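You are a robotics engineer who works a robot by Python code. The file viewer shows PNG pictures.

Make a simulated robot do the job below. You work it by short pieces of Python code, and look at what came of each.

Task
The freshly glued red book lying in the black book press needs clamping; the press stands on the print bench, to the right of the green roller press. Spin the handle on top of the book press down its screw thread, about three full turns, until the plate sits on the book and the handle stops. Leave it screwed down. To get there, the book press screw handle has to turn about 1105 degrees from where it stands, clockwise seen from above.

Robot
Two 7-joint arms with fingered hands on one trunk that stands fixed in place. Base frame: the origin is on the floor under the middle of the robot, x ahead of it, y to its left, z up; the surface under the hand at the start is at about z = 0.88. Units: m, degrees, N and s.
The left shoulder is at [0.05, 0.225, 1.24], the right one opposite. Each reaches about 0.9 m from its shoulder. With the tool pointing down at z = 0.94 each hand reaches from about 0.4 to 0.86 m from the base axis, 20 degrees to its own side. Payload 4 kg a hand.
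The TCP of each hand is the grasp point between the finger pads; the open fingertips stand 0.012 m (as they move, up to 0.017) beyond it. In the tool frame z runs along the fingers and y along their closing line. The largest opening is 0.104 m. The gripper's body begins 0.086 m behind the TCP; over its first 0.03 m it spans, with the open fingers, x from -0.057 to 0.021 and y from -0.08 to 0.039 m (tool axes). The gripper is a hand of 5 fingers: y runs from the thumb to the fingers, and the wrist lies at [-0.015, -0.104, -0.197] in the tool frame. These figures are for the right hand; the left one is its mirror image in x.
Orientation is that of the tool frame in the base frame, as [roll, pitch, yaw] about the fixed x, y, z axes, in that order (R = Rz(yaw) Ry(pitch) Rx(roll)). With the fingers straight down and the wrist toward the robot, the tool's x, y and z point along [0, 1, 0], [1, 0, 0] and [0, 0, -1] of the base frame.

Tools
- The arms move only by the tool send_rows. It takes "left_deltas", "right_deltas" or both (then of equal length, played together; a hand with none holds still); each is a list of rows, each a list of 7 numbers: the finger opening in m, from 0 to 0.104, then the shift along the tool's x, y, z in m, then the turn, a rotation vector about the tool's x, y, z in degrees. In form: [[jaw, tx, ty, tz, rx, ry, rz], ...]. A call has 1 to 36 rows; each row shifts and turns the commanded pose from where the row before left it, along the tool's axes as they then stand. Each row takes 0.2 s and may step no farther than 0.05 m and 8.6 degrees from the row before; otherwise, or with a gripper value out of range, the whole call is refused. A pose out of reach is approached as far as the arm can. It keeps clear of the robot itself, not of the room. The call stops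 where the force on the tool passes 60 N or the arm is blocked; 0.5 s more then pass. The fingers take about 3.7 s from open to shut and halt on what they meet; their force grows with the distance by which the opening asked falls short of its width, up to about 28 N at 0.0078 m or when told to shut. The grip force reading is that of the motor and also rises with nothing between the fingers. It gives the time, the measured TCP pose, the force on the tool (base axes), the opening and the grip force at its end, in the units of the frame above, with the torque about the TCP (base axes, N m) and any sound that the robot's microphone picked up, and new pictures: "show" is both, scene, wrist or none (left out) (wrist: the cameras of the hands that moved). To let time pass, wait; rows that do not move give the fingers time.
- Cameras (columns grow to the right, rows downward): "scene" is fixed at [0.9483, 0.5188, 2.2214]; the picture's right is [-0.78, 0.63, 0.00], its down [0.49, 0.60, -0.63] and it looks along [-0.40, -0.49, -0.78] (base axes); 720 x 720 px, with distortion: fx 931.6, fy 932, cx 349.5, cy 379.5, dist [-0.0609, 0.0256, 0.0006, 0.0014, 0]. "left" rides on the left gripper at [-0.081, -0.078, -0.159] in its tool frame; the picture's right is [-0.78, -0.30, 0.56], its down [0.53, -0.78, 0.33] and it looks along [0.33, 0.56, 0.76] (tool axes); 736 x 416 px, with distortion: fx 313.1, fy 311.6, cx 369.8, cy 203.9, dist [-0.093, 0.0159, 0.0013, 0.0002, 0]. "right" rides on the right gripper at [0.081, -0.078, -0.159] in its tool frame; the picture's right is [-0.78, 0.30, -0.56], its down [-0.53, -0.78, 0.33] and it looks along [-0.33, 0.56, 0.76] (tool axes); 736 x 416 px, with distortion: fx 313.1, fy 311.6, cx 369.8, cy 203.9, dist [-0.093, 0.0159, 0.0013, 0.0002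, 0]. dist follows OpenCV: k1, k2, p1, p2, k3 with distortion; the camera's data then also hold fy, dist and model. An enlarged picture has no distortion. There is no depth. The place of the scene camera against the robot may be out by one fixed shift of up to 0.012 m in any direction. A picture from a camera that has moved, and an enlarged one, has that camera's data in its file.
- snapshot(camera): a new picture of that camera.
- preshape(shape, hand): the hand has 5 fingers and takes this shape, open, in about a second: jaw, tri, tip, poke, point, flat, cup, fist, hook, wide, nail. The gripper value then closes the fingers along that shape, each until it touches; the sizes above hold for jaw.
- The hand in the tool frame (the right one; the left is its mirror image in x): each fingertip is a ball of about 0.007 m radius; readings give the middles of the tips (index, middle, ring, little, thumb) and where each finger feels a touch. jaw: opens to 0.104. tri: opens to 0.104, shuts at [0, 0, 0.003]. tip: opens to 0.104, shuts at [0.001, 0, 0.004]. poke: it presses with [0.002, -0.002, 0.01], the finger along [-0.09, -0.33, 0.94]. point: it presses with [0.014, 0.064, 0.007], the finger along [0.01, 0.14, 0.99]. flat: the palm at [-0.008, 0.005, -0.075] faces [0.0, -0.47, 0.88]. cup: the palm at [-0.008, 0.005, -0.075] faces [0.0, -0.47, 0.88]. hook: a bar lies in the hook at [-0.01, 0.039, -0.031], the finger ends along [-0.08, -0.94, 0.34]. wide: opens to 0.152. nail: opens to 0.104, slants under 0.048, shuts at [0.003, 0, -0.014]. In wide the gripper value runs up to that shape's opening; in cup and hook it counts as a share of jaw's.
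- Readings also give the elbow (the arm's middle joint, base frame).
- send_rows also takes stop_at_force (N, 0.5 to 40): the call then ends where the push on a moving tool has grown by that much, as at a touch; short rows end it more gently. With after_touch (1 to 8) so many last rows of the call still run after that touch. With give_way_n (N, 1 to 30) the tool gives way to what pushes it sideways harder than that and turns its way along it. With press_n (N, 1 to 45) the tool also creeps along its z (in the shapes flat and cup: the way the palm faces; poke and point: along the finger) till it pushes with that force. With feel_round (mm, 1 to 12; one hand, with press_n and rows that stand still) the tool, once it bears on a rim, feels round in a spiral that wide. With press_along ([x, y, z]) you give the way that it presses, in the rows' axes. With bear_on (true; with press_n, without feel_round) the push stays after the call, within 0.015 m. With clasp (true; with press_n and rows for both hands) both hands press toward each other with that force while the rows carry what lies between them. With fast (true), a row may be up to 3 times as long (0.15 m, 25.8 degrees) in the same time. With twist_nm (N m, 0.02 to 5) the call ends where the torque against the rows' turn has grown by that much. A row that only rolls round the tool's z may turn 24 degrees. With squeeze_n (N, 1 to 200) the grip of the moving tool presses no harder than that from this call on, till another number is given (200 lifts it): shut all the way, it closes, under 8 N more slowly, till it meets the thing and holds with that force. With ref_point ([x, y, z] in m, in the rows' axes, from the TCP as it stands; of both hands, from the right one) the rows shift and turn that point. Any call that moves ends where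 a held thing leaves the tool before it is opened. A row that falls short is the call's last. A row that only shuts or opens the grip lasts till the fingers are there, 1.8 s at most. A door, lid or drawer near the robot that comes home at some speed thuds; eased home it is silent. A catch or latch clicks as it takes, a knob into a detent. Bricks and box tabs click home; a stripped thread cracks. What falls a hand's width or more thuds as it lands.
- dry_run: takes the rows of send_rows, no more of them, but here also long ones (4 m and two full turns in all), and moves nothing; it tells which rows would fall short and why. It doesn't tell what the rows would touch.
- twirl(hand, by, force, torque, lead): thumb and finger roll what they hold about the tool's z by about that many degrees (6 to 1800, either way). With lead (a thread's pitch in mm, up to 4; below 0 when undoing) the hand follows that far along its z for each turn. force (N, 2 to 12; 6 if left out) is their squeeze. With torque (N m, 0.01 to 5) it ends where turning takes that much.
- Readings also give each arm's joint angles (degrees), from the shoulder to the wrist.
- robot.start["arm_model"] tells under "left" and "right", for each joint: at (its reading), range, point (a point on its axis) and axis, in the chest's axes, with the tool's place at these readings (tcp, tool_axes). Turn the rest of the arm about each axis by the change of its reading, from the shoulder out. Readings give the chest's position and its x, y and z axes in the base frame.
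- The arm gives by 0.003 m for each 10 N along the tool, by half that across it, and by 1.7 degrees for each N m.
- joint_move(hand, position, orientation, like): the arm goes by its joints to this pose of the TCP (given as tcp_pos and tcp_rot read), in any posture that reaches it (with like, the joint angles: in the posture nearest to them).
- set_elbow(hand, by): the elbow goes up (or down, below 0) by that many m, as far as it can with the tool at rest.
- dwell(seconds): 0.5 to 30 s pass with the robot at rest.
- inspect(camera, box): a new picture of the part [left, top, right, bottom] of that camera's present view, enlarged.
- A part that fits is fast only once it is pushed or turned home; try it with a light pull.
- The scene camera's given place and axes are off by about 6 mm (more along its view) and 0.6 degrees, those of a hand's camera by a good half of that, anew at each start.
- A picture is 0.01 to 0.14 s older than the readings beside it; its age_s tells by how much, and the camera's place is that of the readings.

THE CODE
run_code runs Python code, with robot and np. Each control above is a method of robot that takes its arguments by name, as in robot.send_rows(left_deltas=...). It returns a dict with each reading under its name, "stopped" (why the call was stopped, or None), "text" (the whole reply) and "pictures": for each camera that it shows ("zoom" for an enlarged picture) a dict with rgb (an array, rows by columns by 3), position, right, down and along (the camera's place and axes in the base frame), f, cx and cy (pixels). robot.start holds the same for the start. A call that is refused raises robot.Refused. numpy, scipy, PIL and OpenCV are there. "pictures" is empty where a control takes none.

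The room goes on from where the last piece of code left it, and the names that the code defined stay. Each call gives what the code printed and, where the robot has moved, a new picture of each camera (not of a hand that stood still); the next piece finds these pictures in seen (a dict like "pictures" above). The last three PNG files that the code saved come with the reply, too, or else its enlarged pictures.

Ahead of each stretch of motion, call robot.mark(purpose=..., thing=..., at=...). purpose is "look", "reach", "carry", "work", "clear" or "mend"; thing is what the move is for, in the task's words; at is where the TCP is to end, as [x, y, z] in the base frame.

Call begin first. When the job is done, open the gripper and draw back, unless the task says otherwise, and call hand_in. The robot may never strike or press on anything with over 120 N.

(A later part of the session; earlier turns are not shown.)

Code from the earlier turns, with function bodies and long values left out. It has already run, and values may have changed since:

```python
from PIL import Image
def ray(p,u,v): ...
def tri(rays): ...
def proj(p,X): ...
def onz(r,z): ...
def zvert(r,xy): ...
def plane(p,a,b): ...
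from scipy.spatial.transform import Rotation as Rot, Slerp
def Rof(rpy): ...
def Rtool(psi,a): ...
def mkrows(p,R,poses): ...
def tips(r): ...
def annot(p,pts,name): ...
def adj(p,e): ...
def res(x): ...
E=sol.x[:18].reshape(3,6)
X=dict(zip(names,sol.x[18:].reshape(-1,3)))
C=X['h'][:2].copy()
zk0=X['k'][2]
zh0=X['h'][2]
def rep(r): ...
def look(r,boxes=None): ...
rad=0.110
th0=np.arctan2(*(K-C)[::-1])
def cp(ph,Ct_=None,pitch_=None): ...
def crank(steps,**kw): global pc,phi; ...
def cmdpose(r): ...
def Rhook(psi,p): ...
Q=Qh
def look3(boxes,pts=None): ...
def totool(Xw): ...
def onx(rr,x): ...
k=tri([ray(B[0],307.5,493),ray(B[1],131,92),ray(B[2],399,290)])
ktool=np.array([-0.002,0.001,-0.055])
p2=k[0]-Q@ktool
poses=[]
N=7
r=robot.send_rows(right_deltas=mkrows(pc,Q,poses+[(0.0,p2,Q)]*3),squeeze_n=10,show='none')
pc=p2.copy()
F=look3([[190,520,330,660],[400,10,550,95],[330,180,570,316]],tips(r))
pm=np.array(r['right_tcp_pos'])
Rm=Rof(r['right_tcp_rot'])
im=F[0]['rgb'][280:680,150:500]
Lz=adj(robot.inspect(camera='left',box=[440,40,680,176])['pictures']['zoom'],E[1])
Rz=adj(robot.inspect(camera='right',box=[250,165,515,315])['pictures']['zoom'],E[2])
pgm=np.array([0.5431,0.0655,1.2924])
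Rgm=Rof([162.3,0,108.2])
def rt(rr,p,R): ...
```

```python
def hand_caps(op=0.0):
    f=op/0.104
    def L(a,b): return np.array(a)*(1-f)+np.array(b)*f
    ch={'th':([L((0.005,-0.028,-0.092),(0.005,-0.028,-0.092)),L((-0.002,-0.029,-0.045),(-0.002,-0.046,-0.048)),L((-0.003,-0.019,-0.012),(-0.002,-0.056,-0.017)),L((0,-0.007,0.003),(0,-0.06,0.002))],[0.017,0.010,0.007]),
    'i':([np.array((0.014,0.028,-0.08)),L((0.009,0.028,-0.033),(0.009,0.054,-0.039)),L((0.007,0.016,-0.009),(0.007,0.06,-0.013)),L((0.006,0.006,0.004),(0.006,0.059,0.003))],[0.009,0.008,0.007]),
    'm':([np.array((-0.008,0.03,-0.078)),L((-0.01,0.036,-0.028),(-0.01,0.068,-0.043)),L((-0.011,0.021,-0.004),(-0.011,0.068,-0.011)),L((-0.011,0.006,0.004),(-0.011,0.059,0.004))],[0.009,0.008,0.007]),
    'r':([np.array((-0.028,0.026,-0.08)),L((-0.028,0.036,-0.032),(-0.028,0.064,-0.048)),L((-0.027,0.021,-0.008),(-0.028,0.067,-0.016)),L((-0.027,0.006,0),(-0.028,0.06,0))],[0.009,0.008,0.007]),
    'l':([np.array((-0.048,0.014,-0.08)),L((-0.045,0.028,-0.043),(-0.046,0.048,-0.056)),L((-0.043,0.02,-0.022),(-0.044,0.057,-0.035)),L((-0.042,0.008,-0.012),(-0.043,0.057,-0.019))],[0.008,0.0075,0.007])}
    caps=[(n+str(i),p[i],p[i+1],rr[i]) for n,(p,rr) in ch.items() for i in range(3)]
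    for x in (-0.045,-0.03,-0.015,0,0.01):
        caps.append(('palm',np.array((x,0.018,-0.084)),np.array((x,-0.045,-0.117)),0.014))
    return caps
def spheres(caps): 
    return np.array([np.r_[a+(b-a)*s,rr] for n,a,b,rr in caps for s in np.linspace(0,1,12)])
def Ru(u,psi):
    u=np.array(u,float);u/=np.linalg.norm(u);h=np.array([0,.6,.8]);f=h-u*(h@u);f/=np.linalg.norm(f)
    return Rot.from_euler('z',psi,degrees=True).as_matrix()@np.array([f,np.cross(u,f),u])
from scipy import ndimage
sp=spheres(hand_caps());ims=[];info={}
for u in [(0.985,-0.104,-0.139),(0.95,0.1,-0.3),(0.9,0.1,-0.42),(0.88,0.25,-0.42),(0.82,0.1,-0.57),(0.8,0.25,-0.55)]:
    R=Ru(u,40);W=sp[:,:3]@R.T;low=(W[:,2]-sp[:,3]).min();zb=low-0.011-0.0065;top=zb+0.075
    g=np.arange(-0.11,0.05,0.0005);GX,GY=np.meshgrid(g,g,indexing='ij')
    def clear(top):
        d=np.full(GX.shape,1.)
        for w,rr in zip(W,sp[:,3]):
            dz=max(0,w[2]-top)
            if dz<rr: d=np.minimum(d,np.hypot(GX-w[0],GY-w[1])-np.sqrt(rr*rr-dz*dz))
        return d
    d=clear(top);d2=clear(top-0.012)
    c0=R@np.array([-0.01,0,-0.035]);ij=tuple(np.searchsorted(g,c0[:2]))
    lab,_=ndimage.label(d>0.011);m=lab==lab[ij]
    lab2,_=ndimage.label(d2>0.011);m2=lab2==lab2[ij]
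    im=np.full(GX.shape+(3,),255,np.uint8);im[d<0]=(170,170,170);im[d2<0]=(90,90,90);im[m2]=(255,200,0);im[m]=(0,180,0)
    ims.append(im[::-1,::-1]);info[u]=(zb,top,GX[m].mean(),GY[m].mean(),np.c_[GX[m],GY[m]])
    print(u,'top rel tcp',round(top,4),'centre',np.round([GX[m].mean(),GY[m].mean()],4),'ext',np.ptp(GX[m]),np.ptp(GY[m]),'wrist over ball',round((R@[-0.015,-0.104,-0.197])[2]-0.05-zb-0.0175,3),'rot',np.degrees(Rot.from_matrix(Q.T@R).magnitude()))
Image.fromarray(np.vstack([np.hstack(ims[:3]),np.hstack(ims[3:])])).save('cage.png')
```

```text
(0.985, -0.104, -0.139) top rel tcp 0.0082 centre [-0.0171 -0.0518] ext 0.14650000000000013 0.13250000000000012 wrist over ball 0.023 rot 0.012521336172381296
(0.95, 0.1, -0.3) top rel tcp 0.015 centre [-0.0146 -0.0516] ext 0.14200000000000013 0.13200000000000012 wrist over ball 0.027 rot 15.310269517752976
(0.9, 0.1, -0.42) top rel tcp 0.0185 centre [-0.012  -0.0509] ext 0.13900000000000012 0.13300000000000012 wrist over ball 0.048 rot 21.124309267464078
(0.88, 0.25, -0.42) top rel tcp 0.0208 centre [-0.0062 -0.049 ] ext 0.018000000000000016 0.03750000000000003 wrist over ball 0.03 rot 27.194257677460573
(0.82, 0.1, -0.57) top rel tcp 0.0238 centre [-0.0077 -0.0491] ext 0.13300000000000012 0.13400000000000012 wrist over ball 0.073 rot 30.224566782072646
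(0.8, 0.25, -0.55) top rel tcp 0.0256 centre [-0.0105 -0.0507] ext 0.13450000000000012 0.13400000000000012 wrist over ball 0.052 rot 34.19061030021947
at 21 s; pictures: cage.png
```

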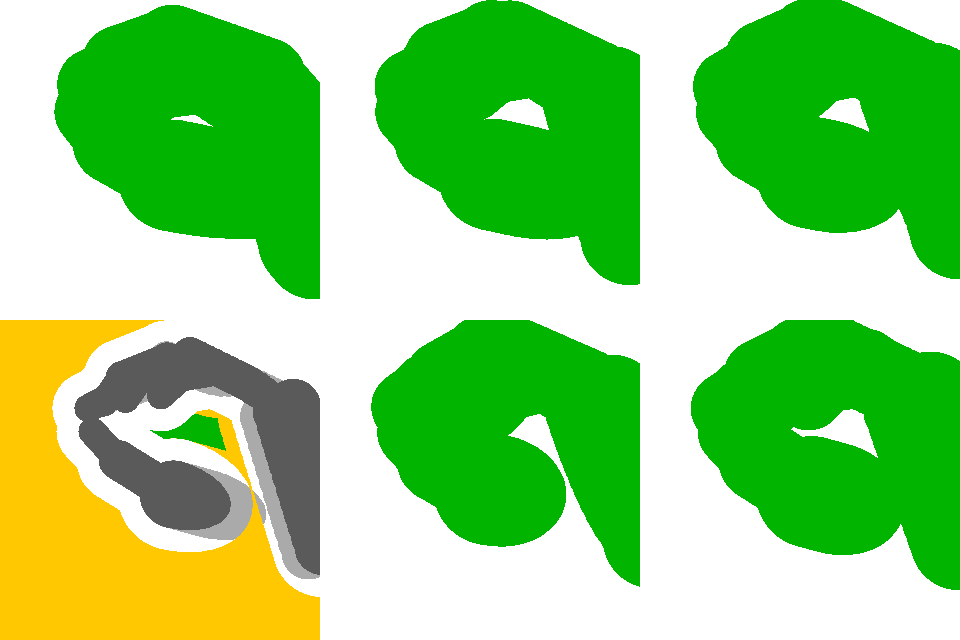

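```python
def cage(u,psi=40,clr=0.011,op=0.0):
    sp=spheres(hand_caps(op));R=Ru(u,psi);W=sp[:,:3]@R.T;low=(W[:,2]-sp[:,3]).min();zb=low-clr-0.0065;top=zb+0.075
    def clear(top):
        d=np.full(GX.shape,1.)
        for w,rr in zip(W,sp[:,3]):
            dz=max(0,w[2]-top)
            if dz<rr: d=np.minimum(d,np.hypot(GX-w[0],GY-w[1])-np.sqrt(rr*rr-dz*dz))
        return d
    d=clear(top);lab,n=ndimage.label(d>0.011)
    edge=set(lab[0])|set(lab[-1])|set(lab[:,0])|set(lab[:,-1])|{0}
    m=~np.isin(lab,list(edge));pts=np.c_[GX[m],GY[m]]
    for dz in np.arange(0.002,0.03,0.002):
        l2,_=ndimage.label(clear(top-dz)>0.011)
        if l2[m][0] in set(l2[0])|set(l2[-1])|set(l2[:,0])|set(l2[:,-1]): break
    im=np.full(GX.shape+(3,),255,np.uint8);im[d<0]=(170,170,170);im[clear(top-0.01)<0]=(90,90,90);im[m]=(0,180,0)
    i=np.argmax(d[m])
    print(u,'top',round(top,4),'centre',pts.mean(0),'best',pts[i],round(d[m][i],4),'ext',np.ptp(pts,axis=0),'margin',round(dz,3),'wrist',round((R@[-0.015,-0.104,-0.197])[2]-0.05-zb-0.0175,3))
    return im,top,pts,R
out=[cage(u) for u in [(0.95,0.1,-0.3),(0.93,0.17,-0.34),(0.91,0.2,-0.37),(0.9,0.25,-0.38),(0.88,0.25,-0.42),(0.85,0.32,-0.43)]]
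Image.fromarray(np.vstack([np.hstack([o[0] for o in out[:3]]),np.hstack([o[0] for o in out[3:]])])).save('cage.png')
```

```text
(0.95, 0.1, -0.3) top 0.015 centre [-0.0071 -0.0516] best [-0.006 -0.053] 0.0172 ext [0.0155 0.032 ] margin 0.012 wrist 0.027
(0.93, 0.17, -0.34) top 0.017 centre [-0.0064 -0.0505] best [-0.005 -0.051] 0.018 ext [0.017 0.034] margin 0.014 wrist 0.026
(0.91, 0.2, -0.37) top 0.0184 centre [-0.0063 -0.05  ] best [-0.005 -0.051] 0.0179 ext [0.0175 0.0345] margin 0.014 wrist 0.027
(0.9, 0.25, -0.38) top 0.0195 centre [-0.0063 -0.0486] best [-0.005  -0.0495] 0.0178 ext [0.0185 0.038 ] margin 0.014 wrist 0.023
(0.88, 0.25, -0.42) top 0.0208 centre [-0.0062 -0.049 ] best [-0.0055 -0.053 ] 0.0179 ext [0.018 0.038] margin 0.012 wrist 0.03
(0.85, 0.32, -0.43) top 0.0227 centre [-0.0061 -0.0469] best [-0.006  -0.0525] 0.0178 ext [0.0185 0.0385] margin 0.016 wrist 0.023
at 21 s; pictures: cage.png
```

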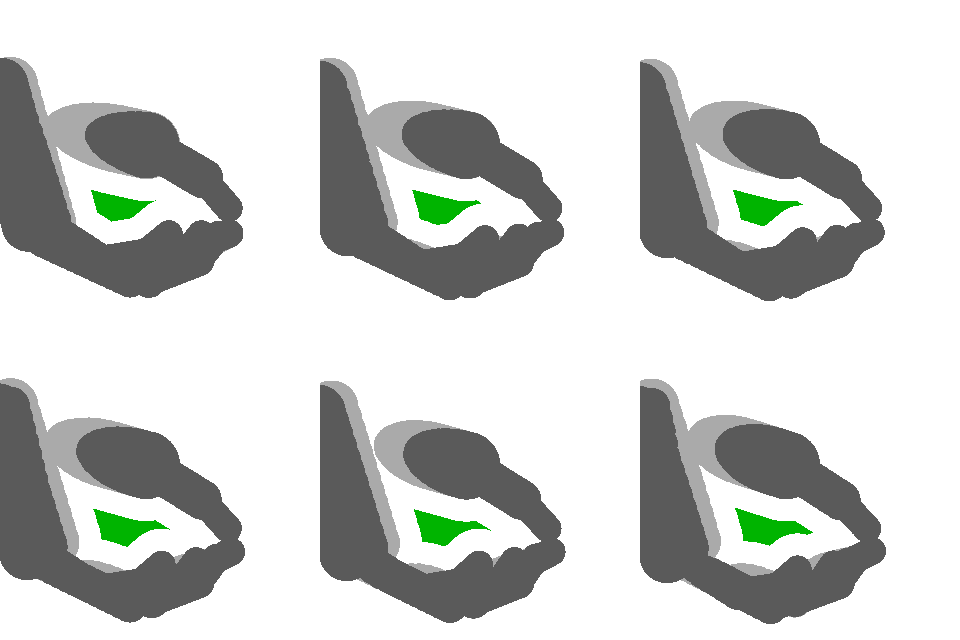

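```python
_,top,cpts,Qc=out[2]
cc=np.array([-0.006,-0.050])
K2=np.array([0.7265,0.1148]);p3=np.r_[K2-cc,1.3075-top]
robot.mark(purpose='mend',thing='book press screw handle',at=p3.tolist())
r=robot.preshape(shape='jaw',hand='right');rep(r)
sl=Slerp([0,1],Rot.from_matrix([Q,Qc]));poses=[];N=7
for i in range(1,N+1):
    u=i/N;s=u*u*(3-2*u)
    poses.append((0.104-0.006*i,pc+(p3-pc)*s,sl(s).as_matrix()))
poses+=[(0.0,p3,Qc)]*4
rows=mkrows(pc,Q,poses);t=robot.dry_run(right_deltas=rows)['text'];assert t.startswith('every row'),t
r=robot.send_rows(right_deltas=rows,squeeze_n=16,show='none');rep(r);pc=p3.copy();Q=Qc
F=look3([[190,510,340,660],[400,10,550,95],[300,160,570,313]],tips(r))
```

```text
time_s: 22.0
right_tcp_pos: [0.7378, 0.1675, 1.3031]
right_tcp_rot: [-142.8, -79.8, 39.7]
right_force: [-0.2, -0.1, 0.4]
right_ft_torque: [0.03, 0.0, 0.03]
right_gripper_width: 0.096
right_grip_force: 0.0
right_shape: jaw
right_fingertips: [[0.006, 0.0529, 0.0051], [-0.0114, 0.0535, 0.0035], [-0.0271, 0.0541, 0.0012], [-0.0432, 0.0536, -0.0181], [0.0077, -0.0535, 0.0037]]
right_joint angles: [92.2, 8.8, -77.9, 65.8, -131.1, 28.0, -52.3]
right_elbow: [0.3974, -0.2617, 1.2567]
time_s: 27.2
right_tcp_pos: [0.7322, 0.1655, 1.2904]
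right_tcp_rot: [151.7, -65.1, 107.4]
right_force: [4.7, 0.9, 1.9]
right_mean force: [2.5, 0.67, 0.68]
right_ft_torque: [-0.08, 0.04, 0.28]
right_gripper_width: 0.0
right_grip_force: 2.3
right_shape: jaw
right_fingertips: [[0.0053, 0.0029, 0.0047], [-0.0112, 0.0003, 0.004], [-0.0267, -0.0001, 0.0009], [-0.0423, 0.0039, -0.0117], [0.0003, -0.0072, 0.0015]]
right_touch: [[0.004, 0.0142, -0.049], -, -, [-0.0473, 0.0082, -0.0307], -]
right_joint angles: [98.2, 10.2, -88.2, 66.3, -129.1, 23.2, -67.1]
right_elbow: [0.3925, -0.2654, 1.2903]
right joints allow a turn about the tool's z of: [80.0, -80.0]
at 27 s; pictures: scene, right, b0.png, b1.png, b2.png
```

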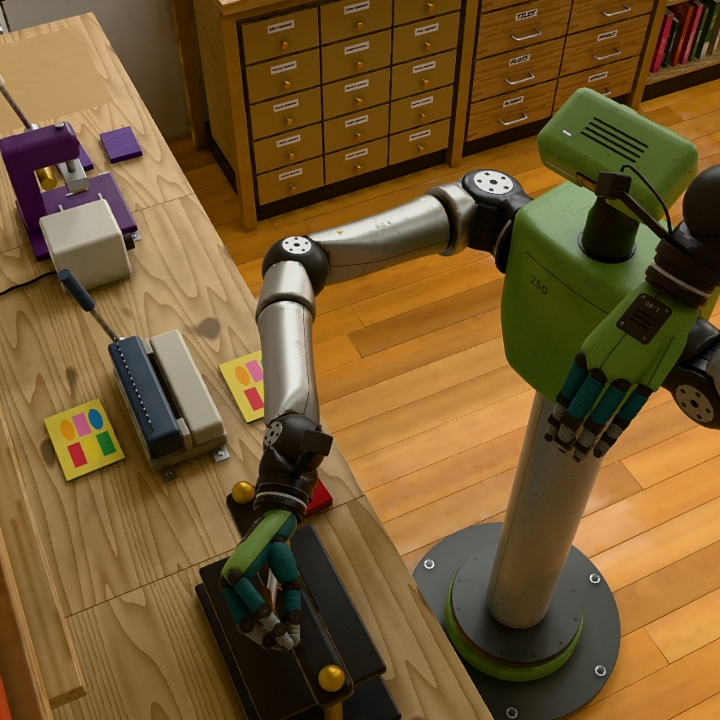

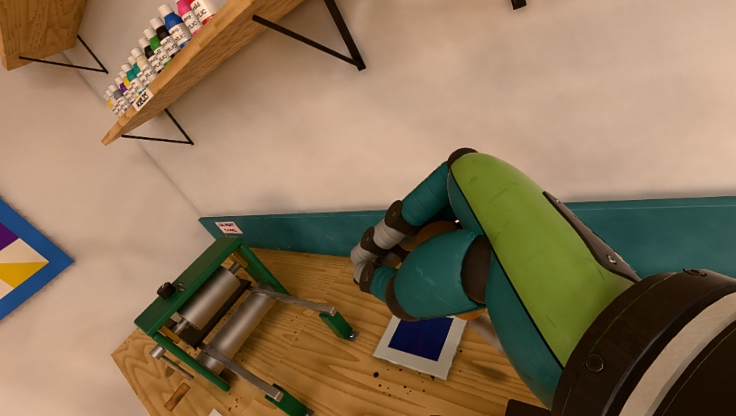

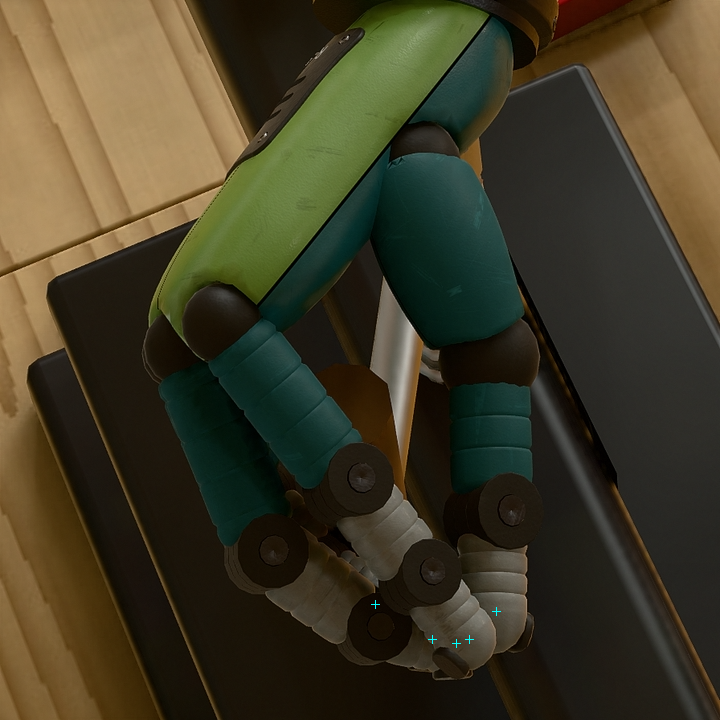

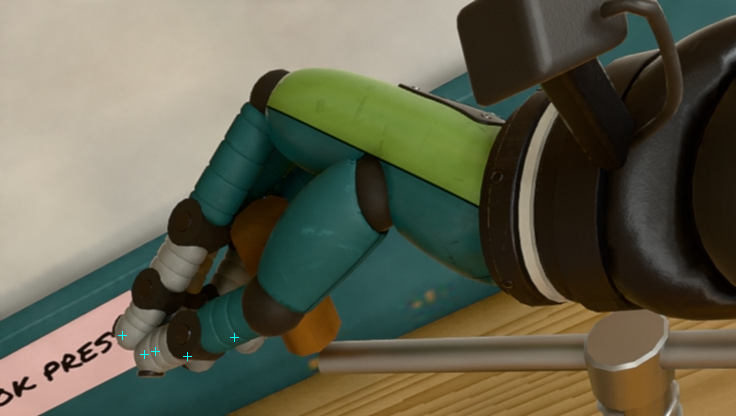

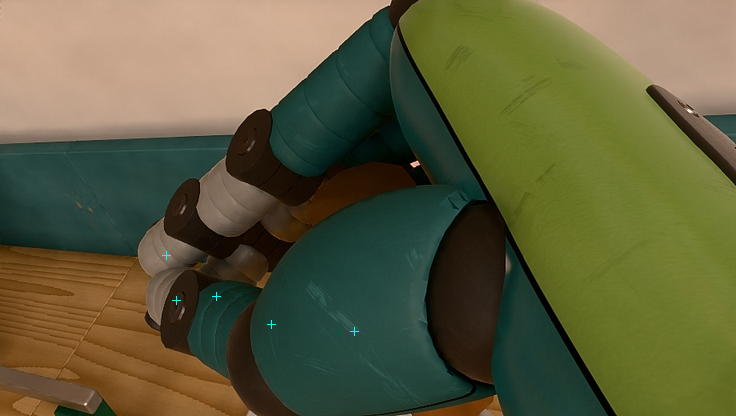

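```python
pitch=0.028;phi=120.5;cc=np.array([-0.0095,-0.051]);Ct=C-cc;z0=pc[2]+pitch*phi/360
r=crank([3,6,9]+[10]*21+[7.5,4],show='none')
F=look3([[160,410,440,690],[400,20,700,190],[300,160,570,313]],[np.r_[C,zh0-pitch*phi/360]])
print([proj(p,np.r_[C,zh0-pitch*phi/360]) for p in F])
```

```text
stopped None phi 360.0 cmd [0.553  0.1131 1.2705]
time_s: 32.9
right_tcp_pos: [0.554, 0.1124, 1.2704]
right_tcp_rot: [152.0, -65.2, 106.8]
right_force: [0.7, -1.6, 0.4]
right_ft_torque: [-0.01, 0.0, 0.0]
right_gripper_width: 0.0
right_grip_force: 2.6
right_shape: jaw
right_fingertips: [[0.0056, 0.0042, 0.0047], [-0.0107, 0.0023, 0.0027], [-0.0265, 0.0035, -0.0005], [-0.0425, 0.0045, -0.012], [0.0002, -0.0056, 0.0021]]
right_joint angles: [90.3, 28.8, -78.2, 113.7, -151.7, 50.0, -46.3]
right_elbow: [0.3655, -0.3779, 1.2448]
right joints allow a turn about the tool's z of: [360.0, -170.0]
[(np.float64(308.7160936608003), np.float64(341.94676754616285)), (np.float64(306.6122326628346), np.float64(191.33709946133948)), (np.float64(549.8799387718357), np.float64(115.09440755834618))]
at 33 s; pictures: scene, right, b0.png, b1.png, b2.png
```

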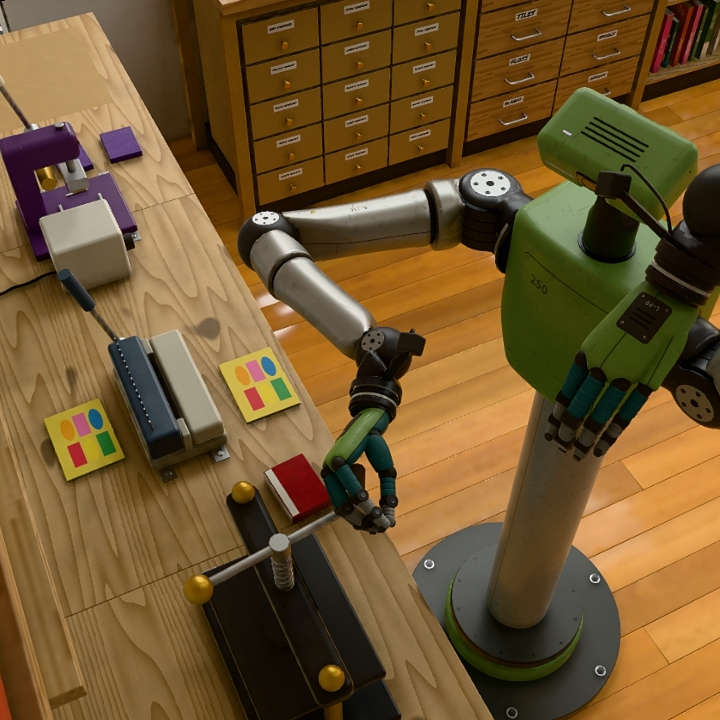

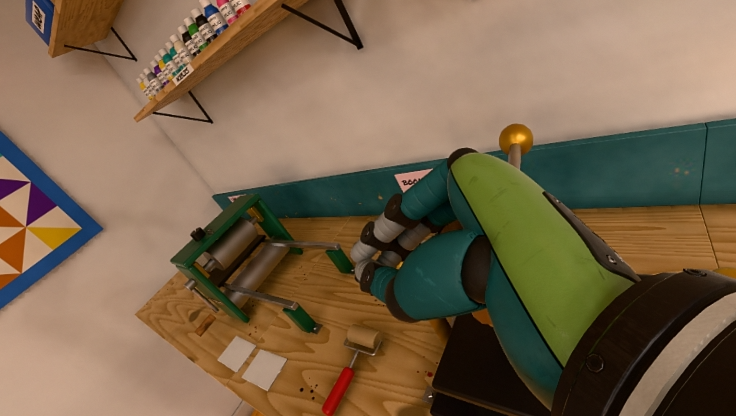

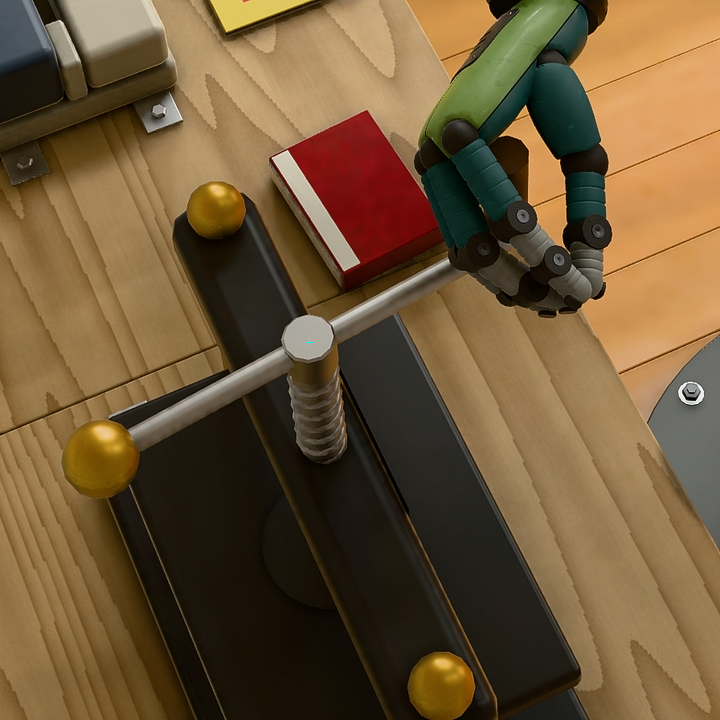

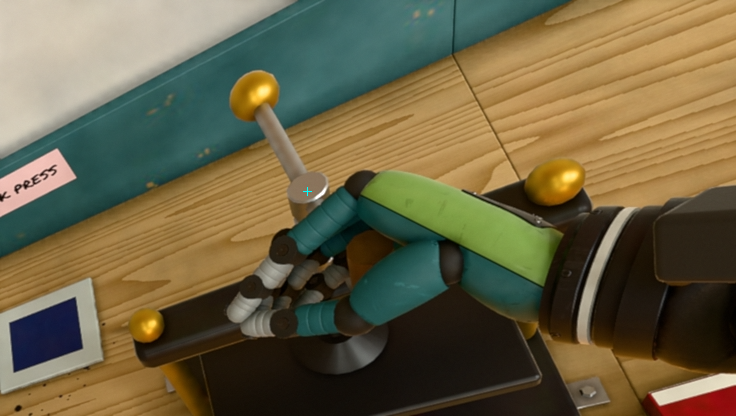

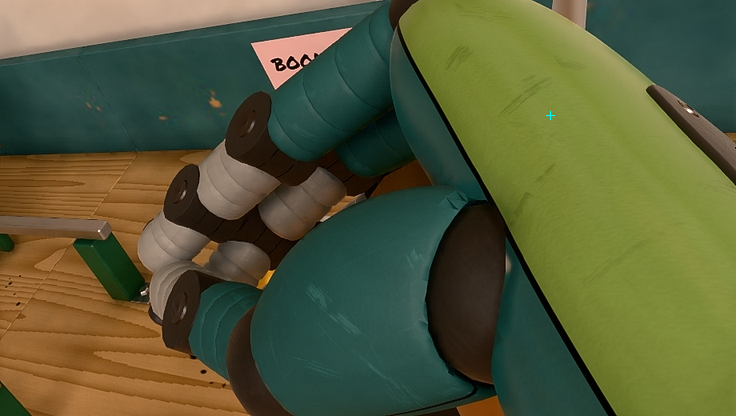

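```python
h=zvert(ray(F[0],308,338.5),C);dz=1.2491-h[2]
b=onz(ray(F[0],101,458),X['b'][2]-dz);ang=np.degrees(th0-np.arctan2(*(C-b[:2])[::-1]))%360
print(h,dz,b,ang,dz/ang*360)
pitch=float(np.clip(dz/ang*360,0.024,0.027))
z0=zk0-top+pitch*6/360
r=crank([4,8]+[12]*29,show='none')
assert r['stopped'] is None and np.linalg.norm(r['right_force'])<10
r=crank([12]*28+[11,8,5],show='none')
F=look3([[160,410,440,690],[400,40,700,210],[300,160,570,313]],[np.r_[C,zh0-pitch*phi/360]])
print([proj(p,np.r_[C,zh0-pitch*phi/360]) for p in F])
```

```text
[0.6505 0.0362 1.2246] 0.024531733804078693 [0.7593 0.0226 1.2178] 353.5667516897053 0.024978095726656165
stopped None phi 720.0 cmd [0.553  0.1131 1.2494]
time_s: 39.6
right_tcp_pos: [0.5518, 0.1128, 1.2482]
right_tcp_rot: [152.0, -65.2, 106.8]
right_force: [0.8, -1.2, 0.6]
right_ft_torque: [-0.05, 0.04, 0.02]
right_gripper_width: 0.0
right_grip_force: 3.0
right_shape: jaw
right_fingertips: [[0.007, 0.0022, 0.0033], [-0.0108, 0.0025, 0.0046], [-0.0265, 0.0035, -0.0005], [-0.0435, 0.0044, -0.0118], [-0.0011, -0.0056, 0.0016]]
right_joint angles: [86.9, 28.9, -78.2, 114.8, -155.3, 50.1, -45.7]
right_elbow: [0.3657, -0.3799, 1.229]
right joints allow a turn about the tool's z of: [360.0, -10.0]
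stopped None phi 1080.0 cmd [0.553  0.1131 1.2244]
time_s: 46.3
right_tcp_pos: [0.5536, 0.1126, 1.2242]
right_tcp_rot: [152.0, -65.2, 106.8]
right_force: [0.9, -0.8, 1.6]
right_ft_torque: [0.0, 0.01, 0.03]
right_gripper_width: 0.0
right_grip_force: 2.9
right_shape: jaw
right_fingertips: [[0.0073, 0.0007, 0.0037], [-0.0108, 0.0025, 0.0046], [-0.0265, 0.0035, -0.0005], [-0.0422, 0.0061, -0.0111], [-0.0016, -0.0063, 0.0013]]
right_joint angles: [82.1, 28.9, -77.3, 115.1, -159.1, 49.8, -46.5]
right_elbow: [0.364, -0.3765, 1.2002]
right joints allow a turn about the tool's z of: [360.0, -160.0]
[(np.float64(313.9009614391166), np.float64(389.22345149787725)), (np.float64(315.45612388099335), np.float64(184.54897001635086)), (np.float64(553.9742933386062), np.float64(115.82289349477126))]
at 46 s; pictures: scene, right, b0.png, b1.png, b2.png
```

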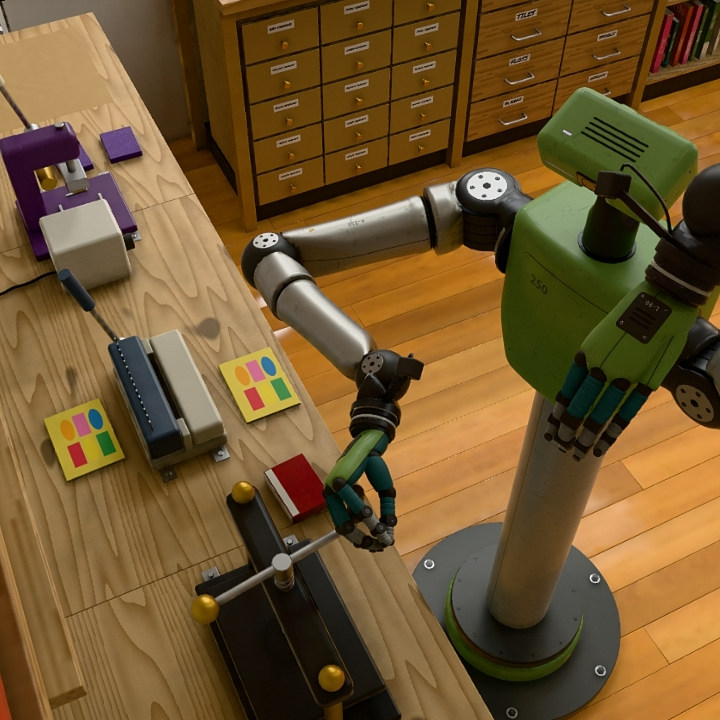

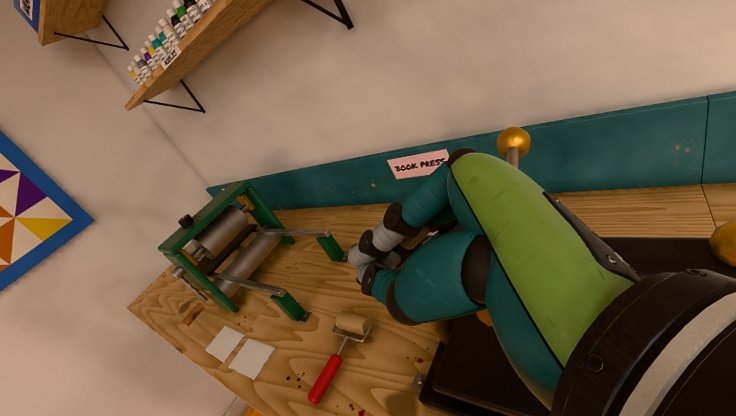

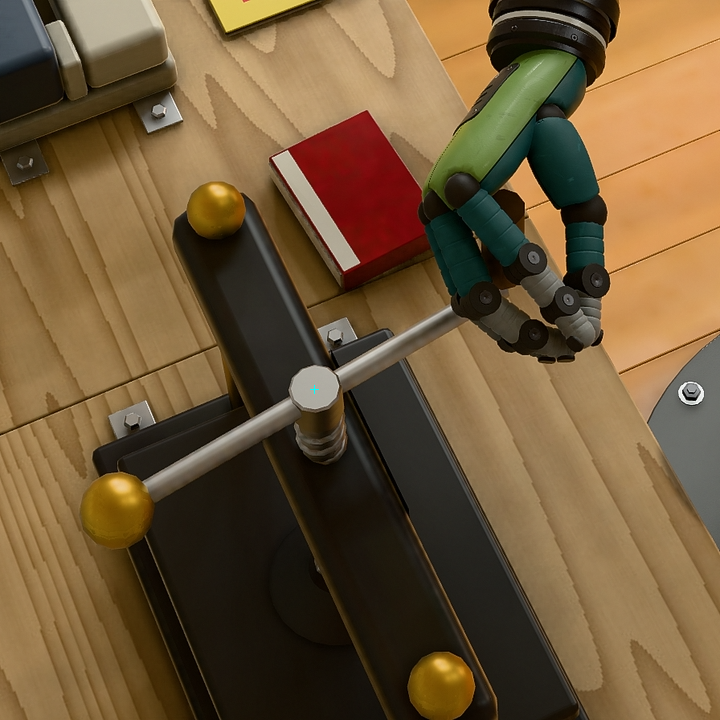

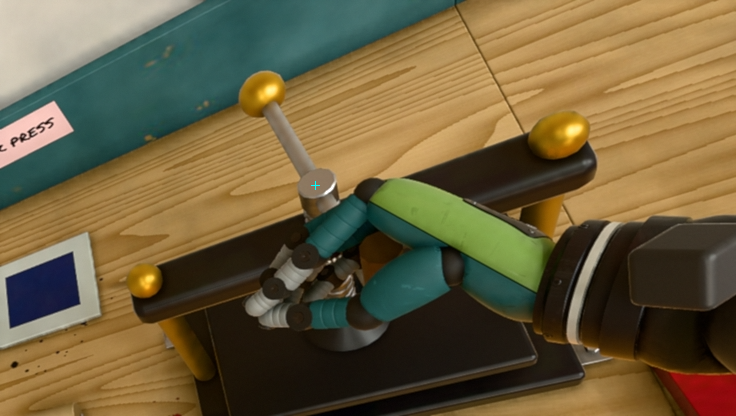

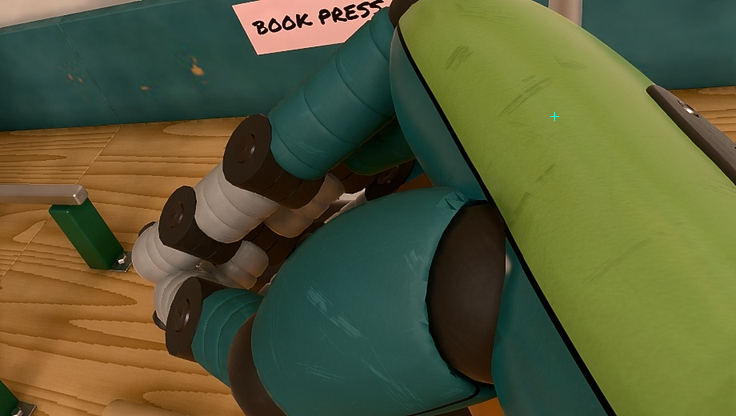

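```python
h=zvert(ray(F[0],314.5,388),C);dz=1.2491-h[2]
b=onz(ray(F[0],117,510),X['b'][2]-dz);print(dz,720+np.degrees(th0-np.arctan2(*(C-b[:2])[::-1]))%360)
r=crank([2.5]*26,stop_at_force=15,show='none')
pp,RR=cmdpose(r);print(pp,Rot.from_matrix(RR).as_euler('xyz',degrees=True))
F=look3([[160,410,440,690],[380,40,680,210],[300,160,570,313]])
```

```text
0.07366062541483931 1071.9181609100908
stopped stopped in row 26 (right hand): the force on the tool changed by as much as was asked; the commanded pose now lies on the row's line, as far along as the tool got phi 1145.0 cmd [0.6381 0.1951 1.2199]
time_s: 51.9
right_tcp_pos: [0.6253, 0.198, 1.2217]
right_tcp_rot: [152.1, -64.2, 105.1]
right_force: [-2.9, 2.2, 1.3]
right_ft_torque: [-0.11, 0.0, -0.25]
right_gripper_width: 0.0
right_grip_force: 2.7
right_shape: jaw
right_fingertips: [[0.007, 0.0021, 0.0042], [-0.0107, 0.0021, 0.0044], [-0.0281, 0.0002, 0.0017], [-0.0422, 0.0061, -0.0111], [-0.0005, -0.0064, 0.0017]]
right_touch: [-, -, -, -, [-0.0031, -0.0218, -0.0763]]
right_joint angles: [84.3, 12.4, -79.4, 92.2, -159.8, 45.4, -48.8]
right_elbow: [0.3935, -0.2813, 1.2109]
right joints allow a turn about the tool's z of: [300.0, -10.0]
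stopped in row 26 (right hand): the force on the tool changed by as much as was asked; the commanded pose now lies on the row's line, as far along as the tool got
[0.6248 0.1975 1.2218] [151.8529 -64.5871 105.9533]
at 52 s; pictures: scene, right, b0.png, b1.png, b2.png
```

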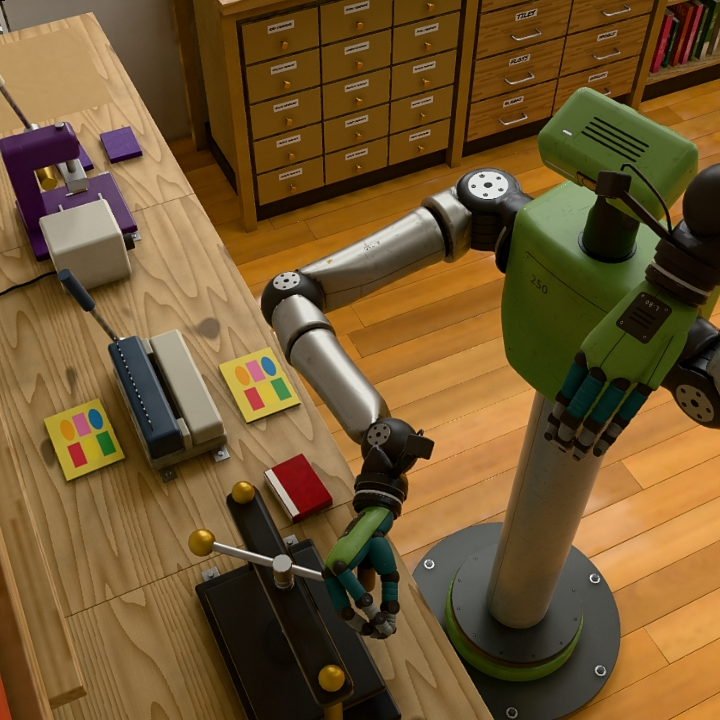

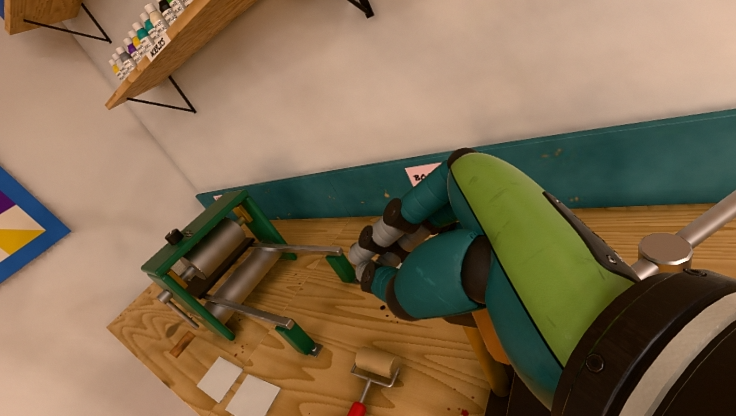

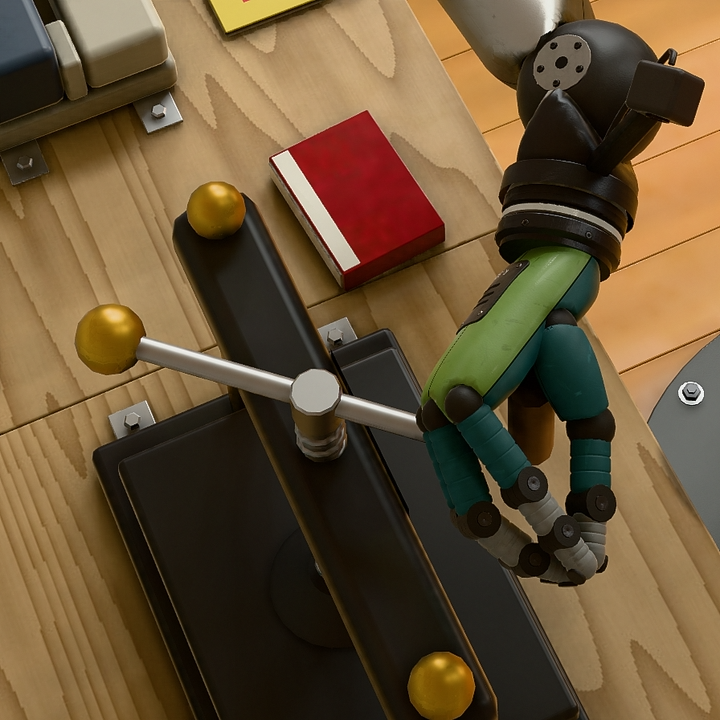

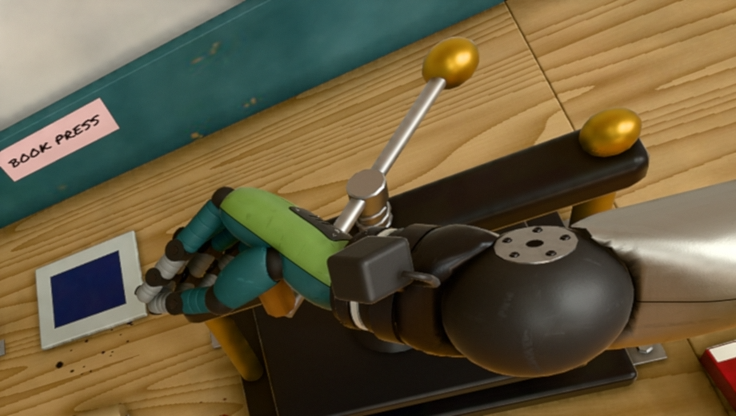

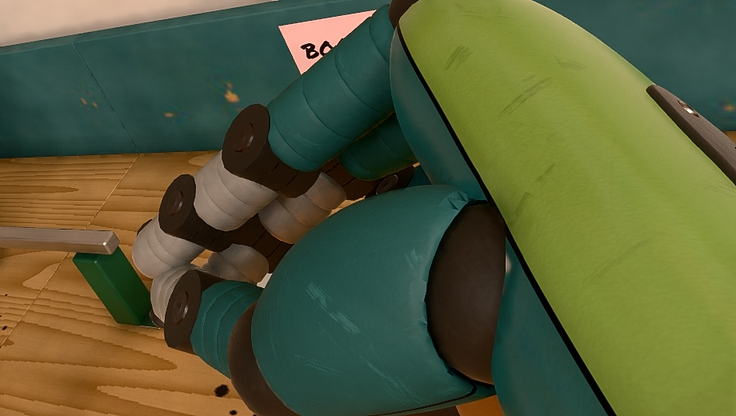

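```python
h=zvert(ray(F[0],315,392),C);dz=1.2491-h[2]
b=onz(ray(F[0],110,339),X['b'][2]-dz);ang=1080+np.degrees(th0-np.arctan2(*(C-b[:2])[::-1]))%360;print(dz,b,ang)
t=th0-np.radians(ang);Kn=C+rad*np.array([np.cos(t),np.sin(t)])
pm=np.array(r['right_tcp_pos']);Rm=Rof(r['right_tcp_rot'])
print('knob',Kn,Kn-pm[:2],totool(np.r_[Kn,zk0-dz]),'hand phi',1080+np.degrees(th0-np.arctan2(*(pm[:2]-Ct)[::-1])),np.linalg.norm(pm[:2]-Ct),'tangent',np.sin(t),-np.cos(t))
G=look3([[300,510,420,630],[480,130,660,232],[380,230,680,400]])
```

```text
0.07777352008048455 [ 0.7102 -0.0553  1.1646] 1123.2620167659247
knob [0.5902 0.1284] [-0.0351 -0.0696] [-0.0092 -0.0178 -0.0774] hand phi 1139.066231673528 0.11598083053623925 tangent 0.8372731855956259 0.5467847955846546
at 52 s; pictures: b0.png, b1.png, b2.png
```

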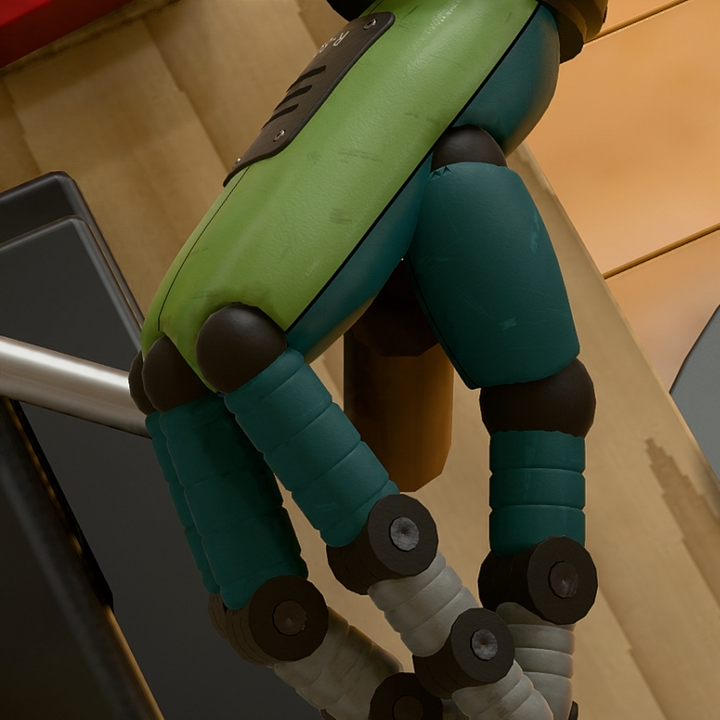

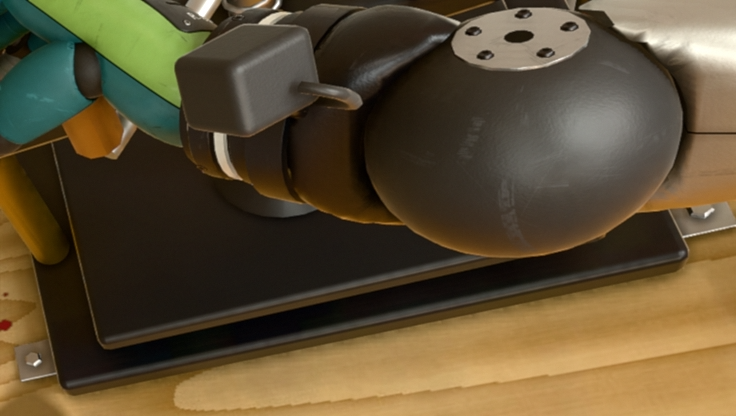

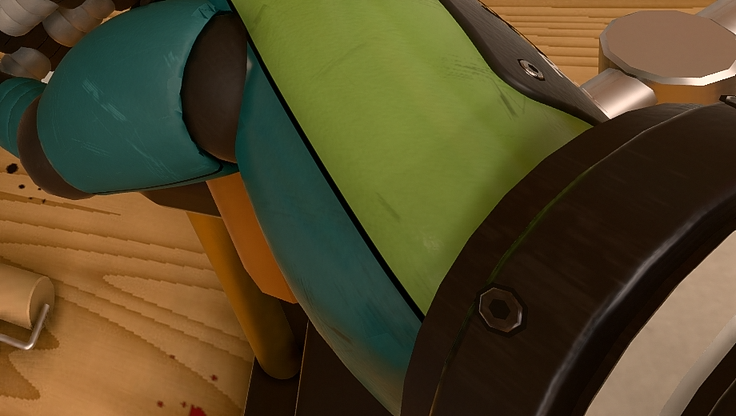

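```python
pc=pp.copy();Q=RR.copy()
def kn(a): t=th0-np.radians(a);return np.r_[C+rad*np.array([np.cos(t),np.sin(t)]),-pitch*a/360]
poses=[(0.0,pc+kn(ang+d)-kn(ang),Q) for d in (1,2,3,4,4,4,4)]
robot.mark(purpose='work',thing='book press screw handle',at=poses[-1][1].tolist())
r=robot.send_rows(right_deltas=mkrows(pc,Q,poses),stop_at_force=25,show='none');print(r['stopped']);rep(r)
f=np.array(r.get('right_mean force',r['right_force']));print('tangential',f[:2]@[np.sin(t),-np.cos(t)],'radial',f[:2]@[np.cos(t),np.sin(t)])
F=look3([[160,410,440,690],[380,40,680,210],[380,230,680,400]])
```

```text
None
time_s: 53.7
right_tcp_pos: [0.6302, 0.2027, 1.2222]
right_tcp_rot: [152.1, -64.2, 105.3]
right_force: [-2.8, 1.5, 1.6]
right_mean force: [-3.96, 1.07, 2.77]
right_ft_torque: [-0.18, 0.08, -0.32]
right_gripper_width: 0.0
right_grip_force: 3.1
right_shape: jaw
right_fingertips: [[0.0074, 0.0033, 0.004], [-0.0115, 0.0033, 0.0038], [-0.0267, 0.0031, 0.0014], [-0.0422, 0.0061, -0.0111], [-0.0009, -0.0046, 0.0019]]
right_touch: [-, -, -, -, [-0.0033, -0.0231, -0.0781]]
right_joint angles: [84.6, 11.5, -79.4, 90.3, -159.3, 44.3, -49.3]
right_elbow: [0.3973, -0.2751, 1.211]
right joints allow a turn about the tool's z of: [160.0, -10.0]
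tangential -2.7305420836830985 radial 3.0611500991025524
at 54 s; pictures: scene, right, b0.png, b1.png, b2.png
```

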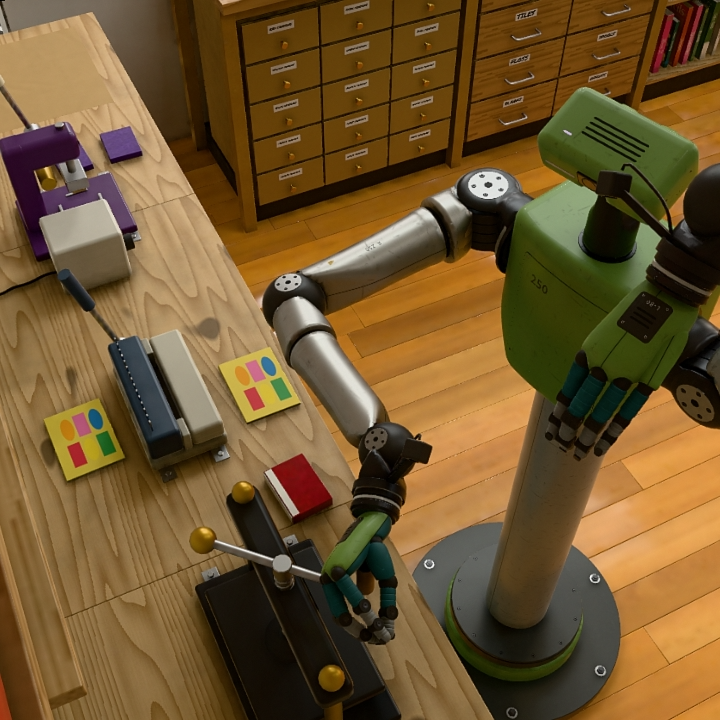

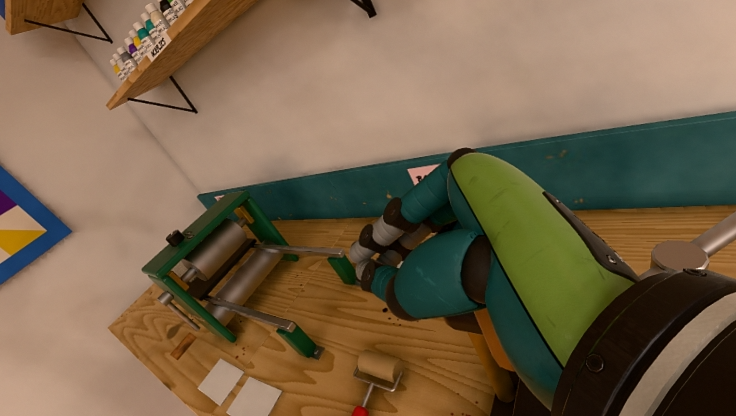

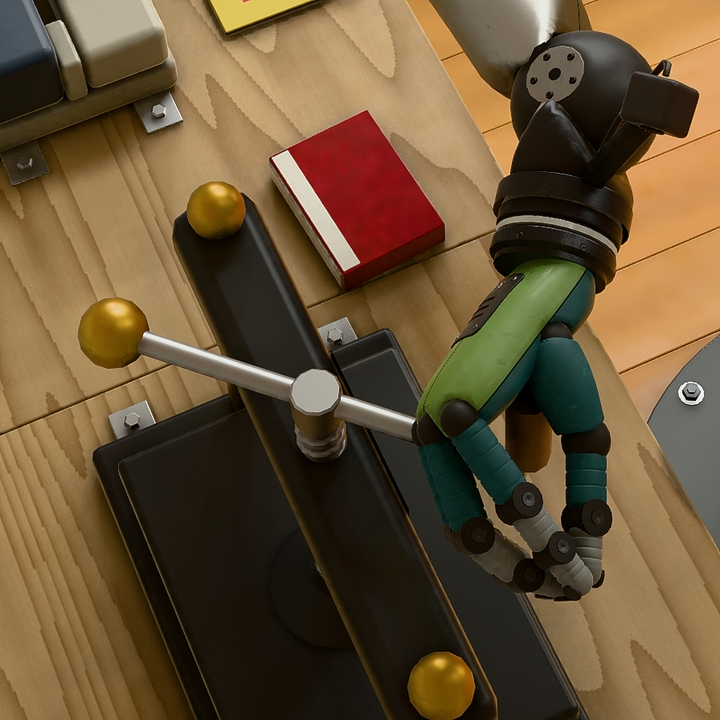

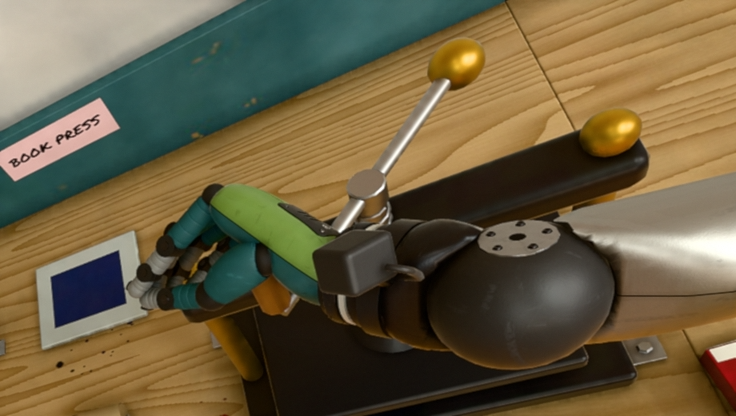

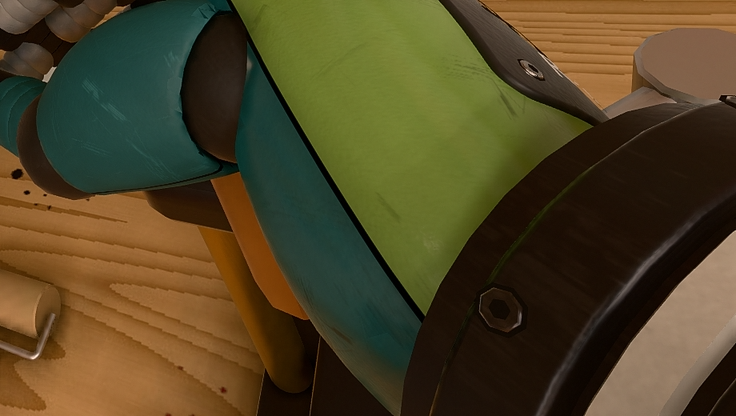

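```python
def hang(p,uv,base=1080):
    a=base+45
    for _ in range(3):
        b=onz(ray(p,*uv),X['b'][2]-pitch*a/360);a=base+np.degrees(th0-np.arctan2(*(C-b[:2])[::-1]))%360
    return a
ang=hang(F[0],(113,332.5));print(ang)
pc=poses[-1][1].copy()
seat=np.array([-0.028,-0.066]);zoff=pc[2]-0.012-kn(ang)[2]
def hp(a): return kn(a)+np.r_[-seat,zoff]
pb=hp(ang-2);print(pb-pc)
poses=[(0.0,pc+(pb-pc)*np.array([a,a,b]),Q) for a,b in [(0.45,0.1),(0.9,0.55),(1,1)]]
poses+=[(0.0,hp(ang-2+2.4*i),Q) for i in range(1,29)]
rows=mkrows(pc,Q,poses);tx=robot.dry_run(right_deltas=rows)['text'];assert tx.startswith('every row'),tx
robot.mark(purpose='work',thing='book press screw handle',at=poses[-1][1].tolist())
r=robot.send_rows(right_deltas=rows,stop_at_force=18,show='none');rep(r)
pc,Q=cmdpose(r);print(pc)
F=look3([[160,410,440,690],[380,40,680,210],[380,230,680,400]])
```

```text
1125.3579890936398
[-0.013  -0.007  -0.0119]
time_s: 56.4
right_tcp_pos: [0.6301, 0.204, 1.2122]
right_tcp_rot: [150.2, -63.9, 105.5]
right_force: [-4.3, 0.5, 2.8]
right_ft_torque: [-0.31, -0.05, -0.43]
right_gripper_width: 0.0
right_grip_force: 3.2
right_shape: jaw
right_fingertips: [[0.007, 0.0012, 0.0037], [-0.0106, 0.002, 0.0035], [-0.0277, 0.0001, -0.0007], [-0.0422, 0.0061, -0.0111], [-0.0018, -0.0074, 0.0018]]
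right_touch: [-, -, -, -, [0.0026, -0.0179, -0.0791]]
right_joint angles: [82.6, 10.7, -79.1, 90.3, -163.3, 45.8, -48.1]
right_elbow: [0.3906, -0.2736, 1.1989]
right joints allow a turn about the tool's z of: [300.0, 0.0]
stopped in row 9 (right hand): the force on the tool changed by as much as was asked; the commanded pose now lies on the row's line, as far along as the tool got
[0.6325 0.2049 1.2115]
at 56 s; pictures: scene, right, b0.png, b1.png, b2.png
```

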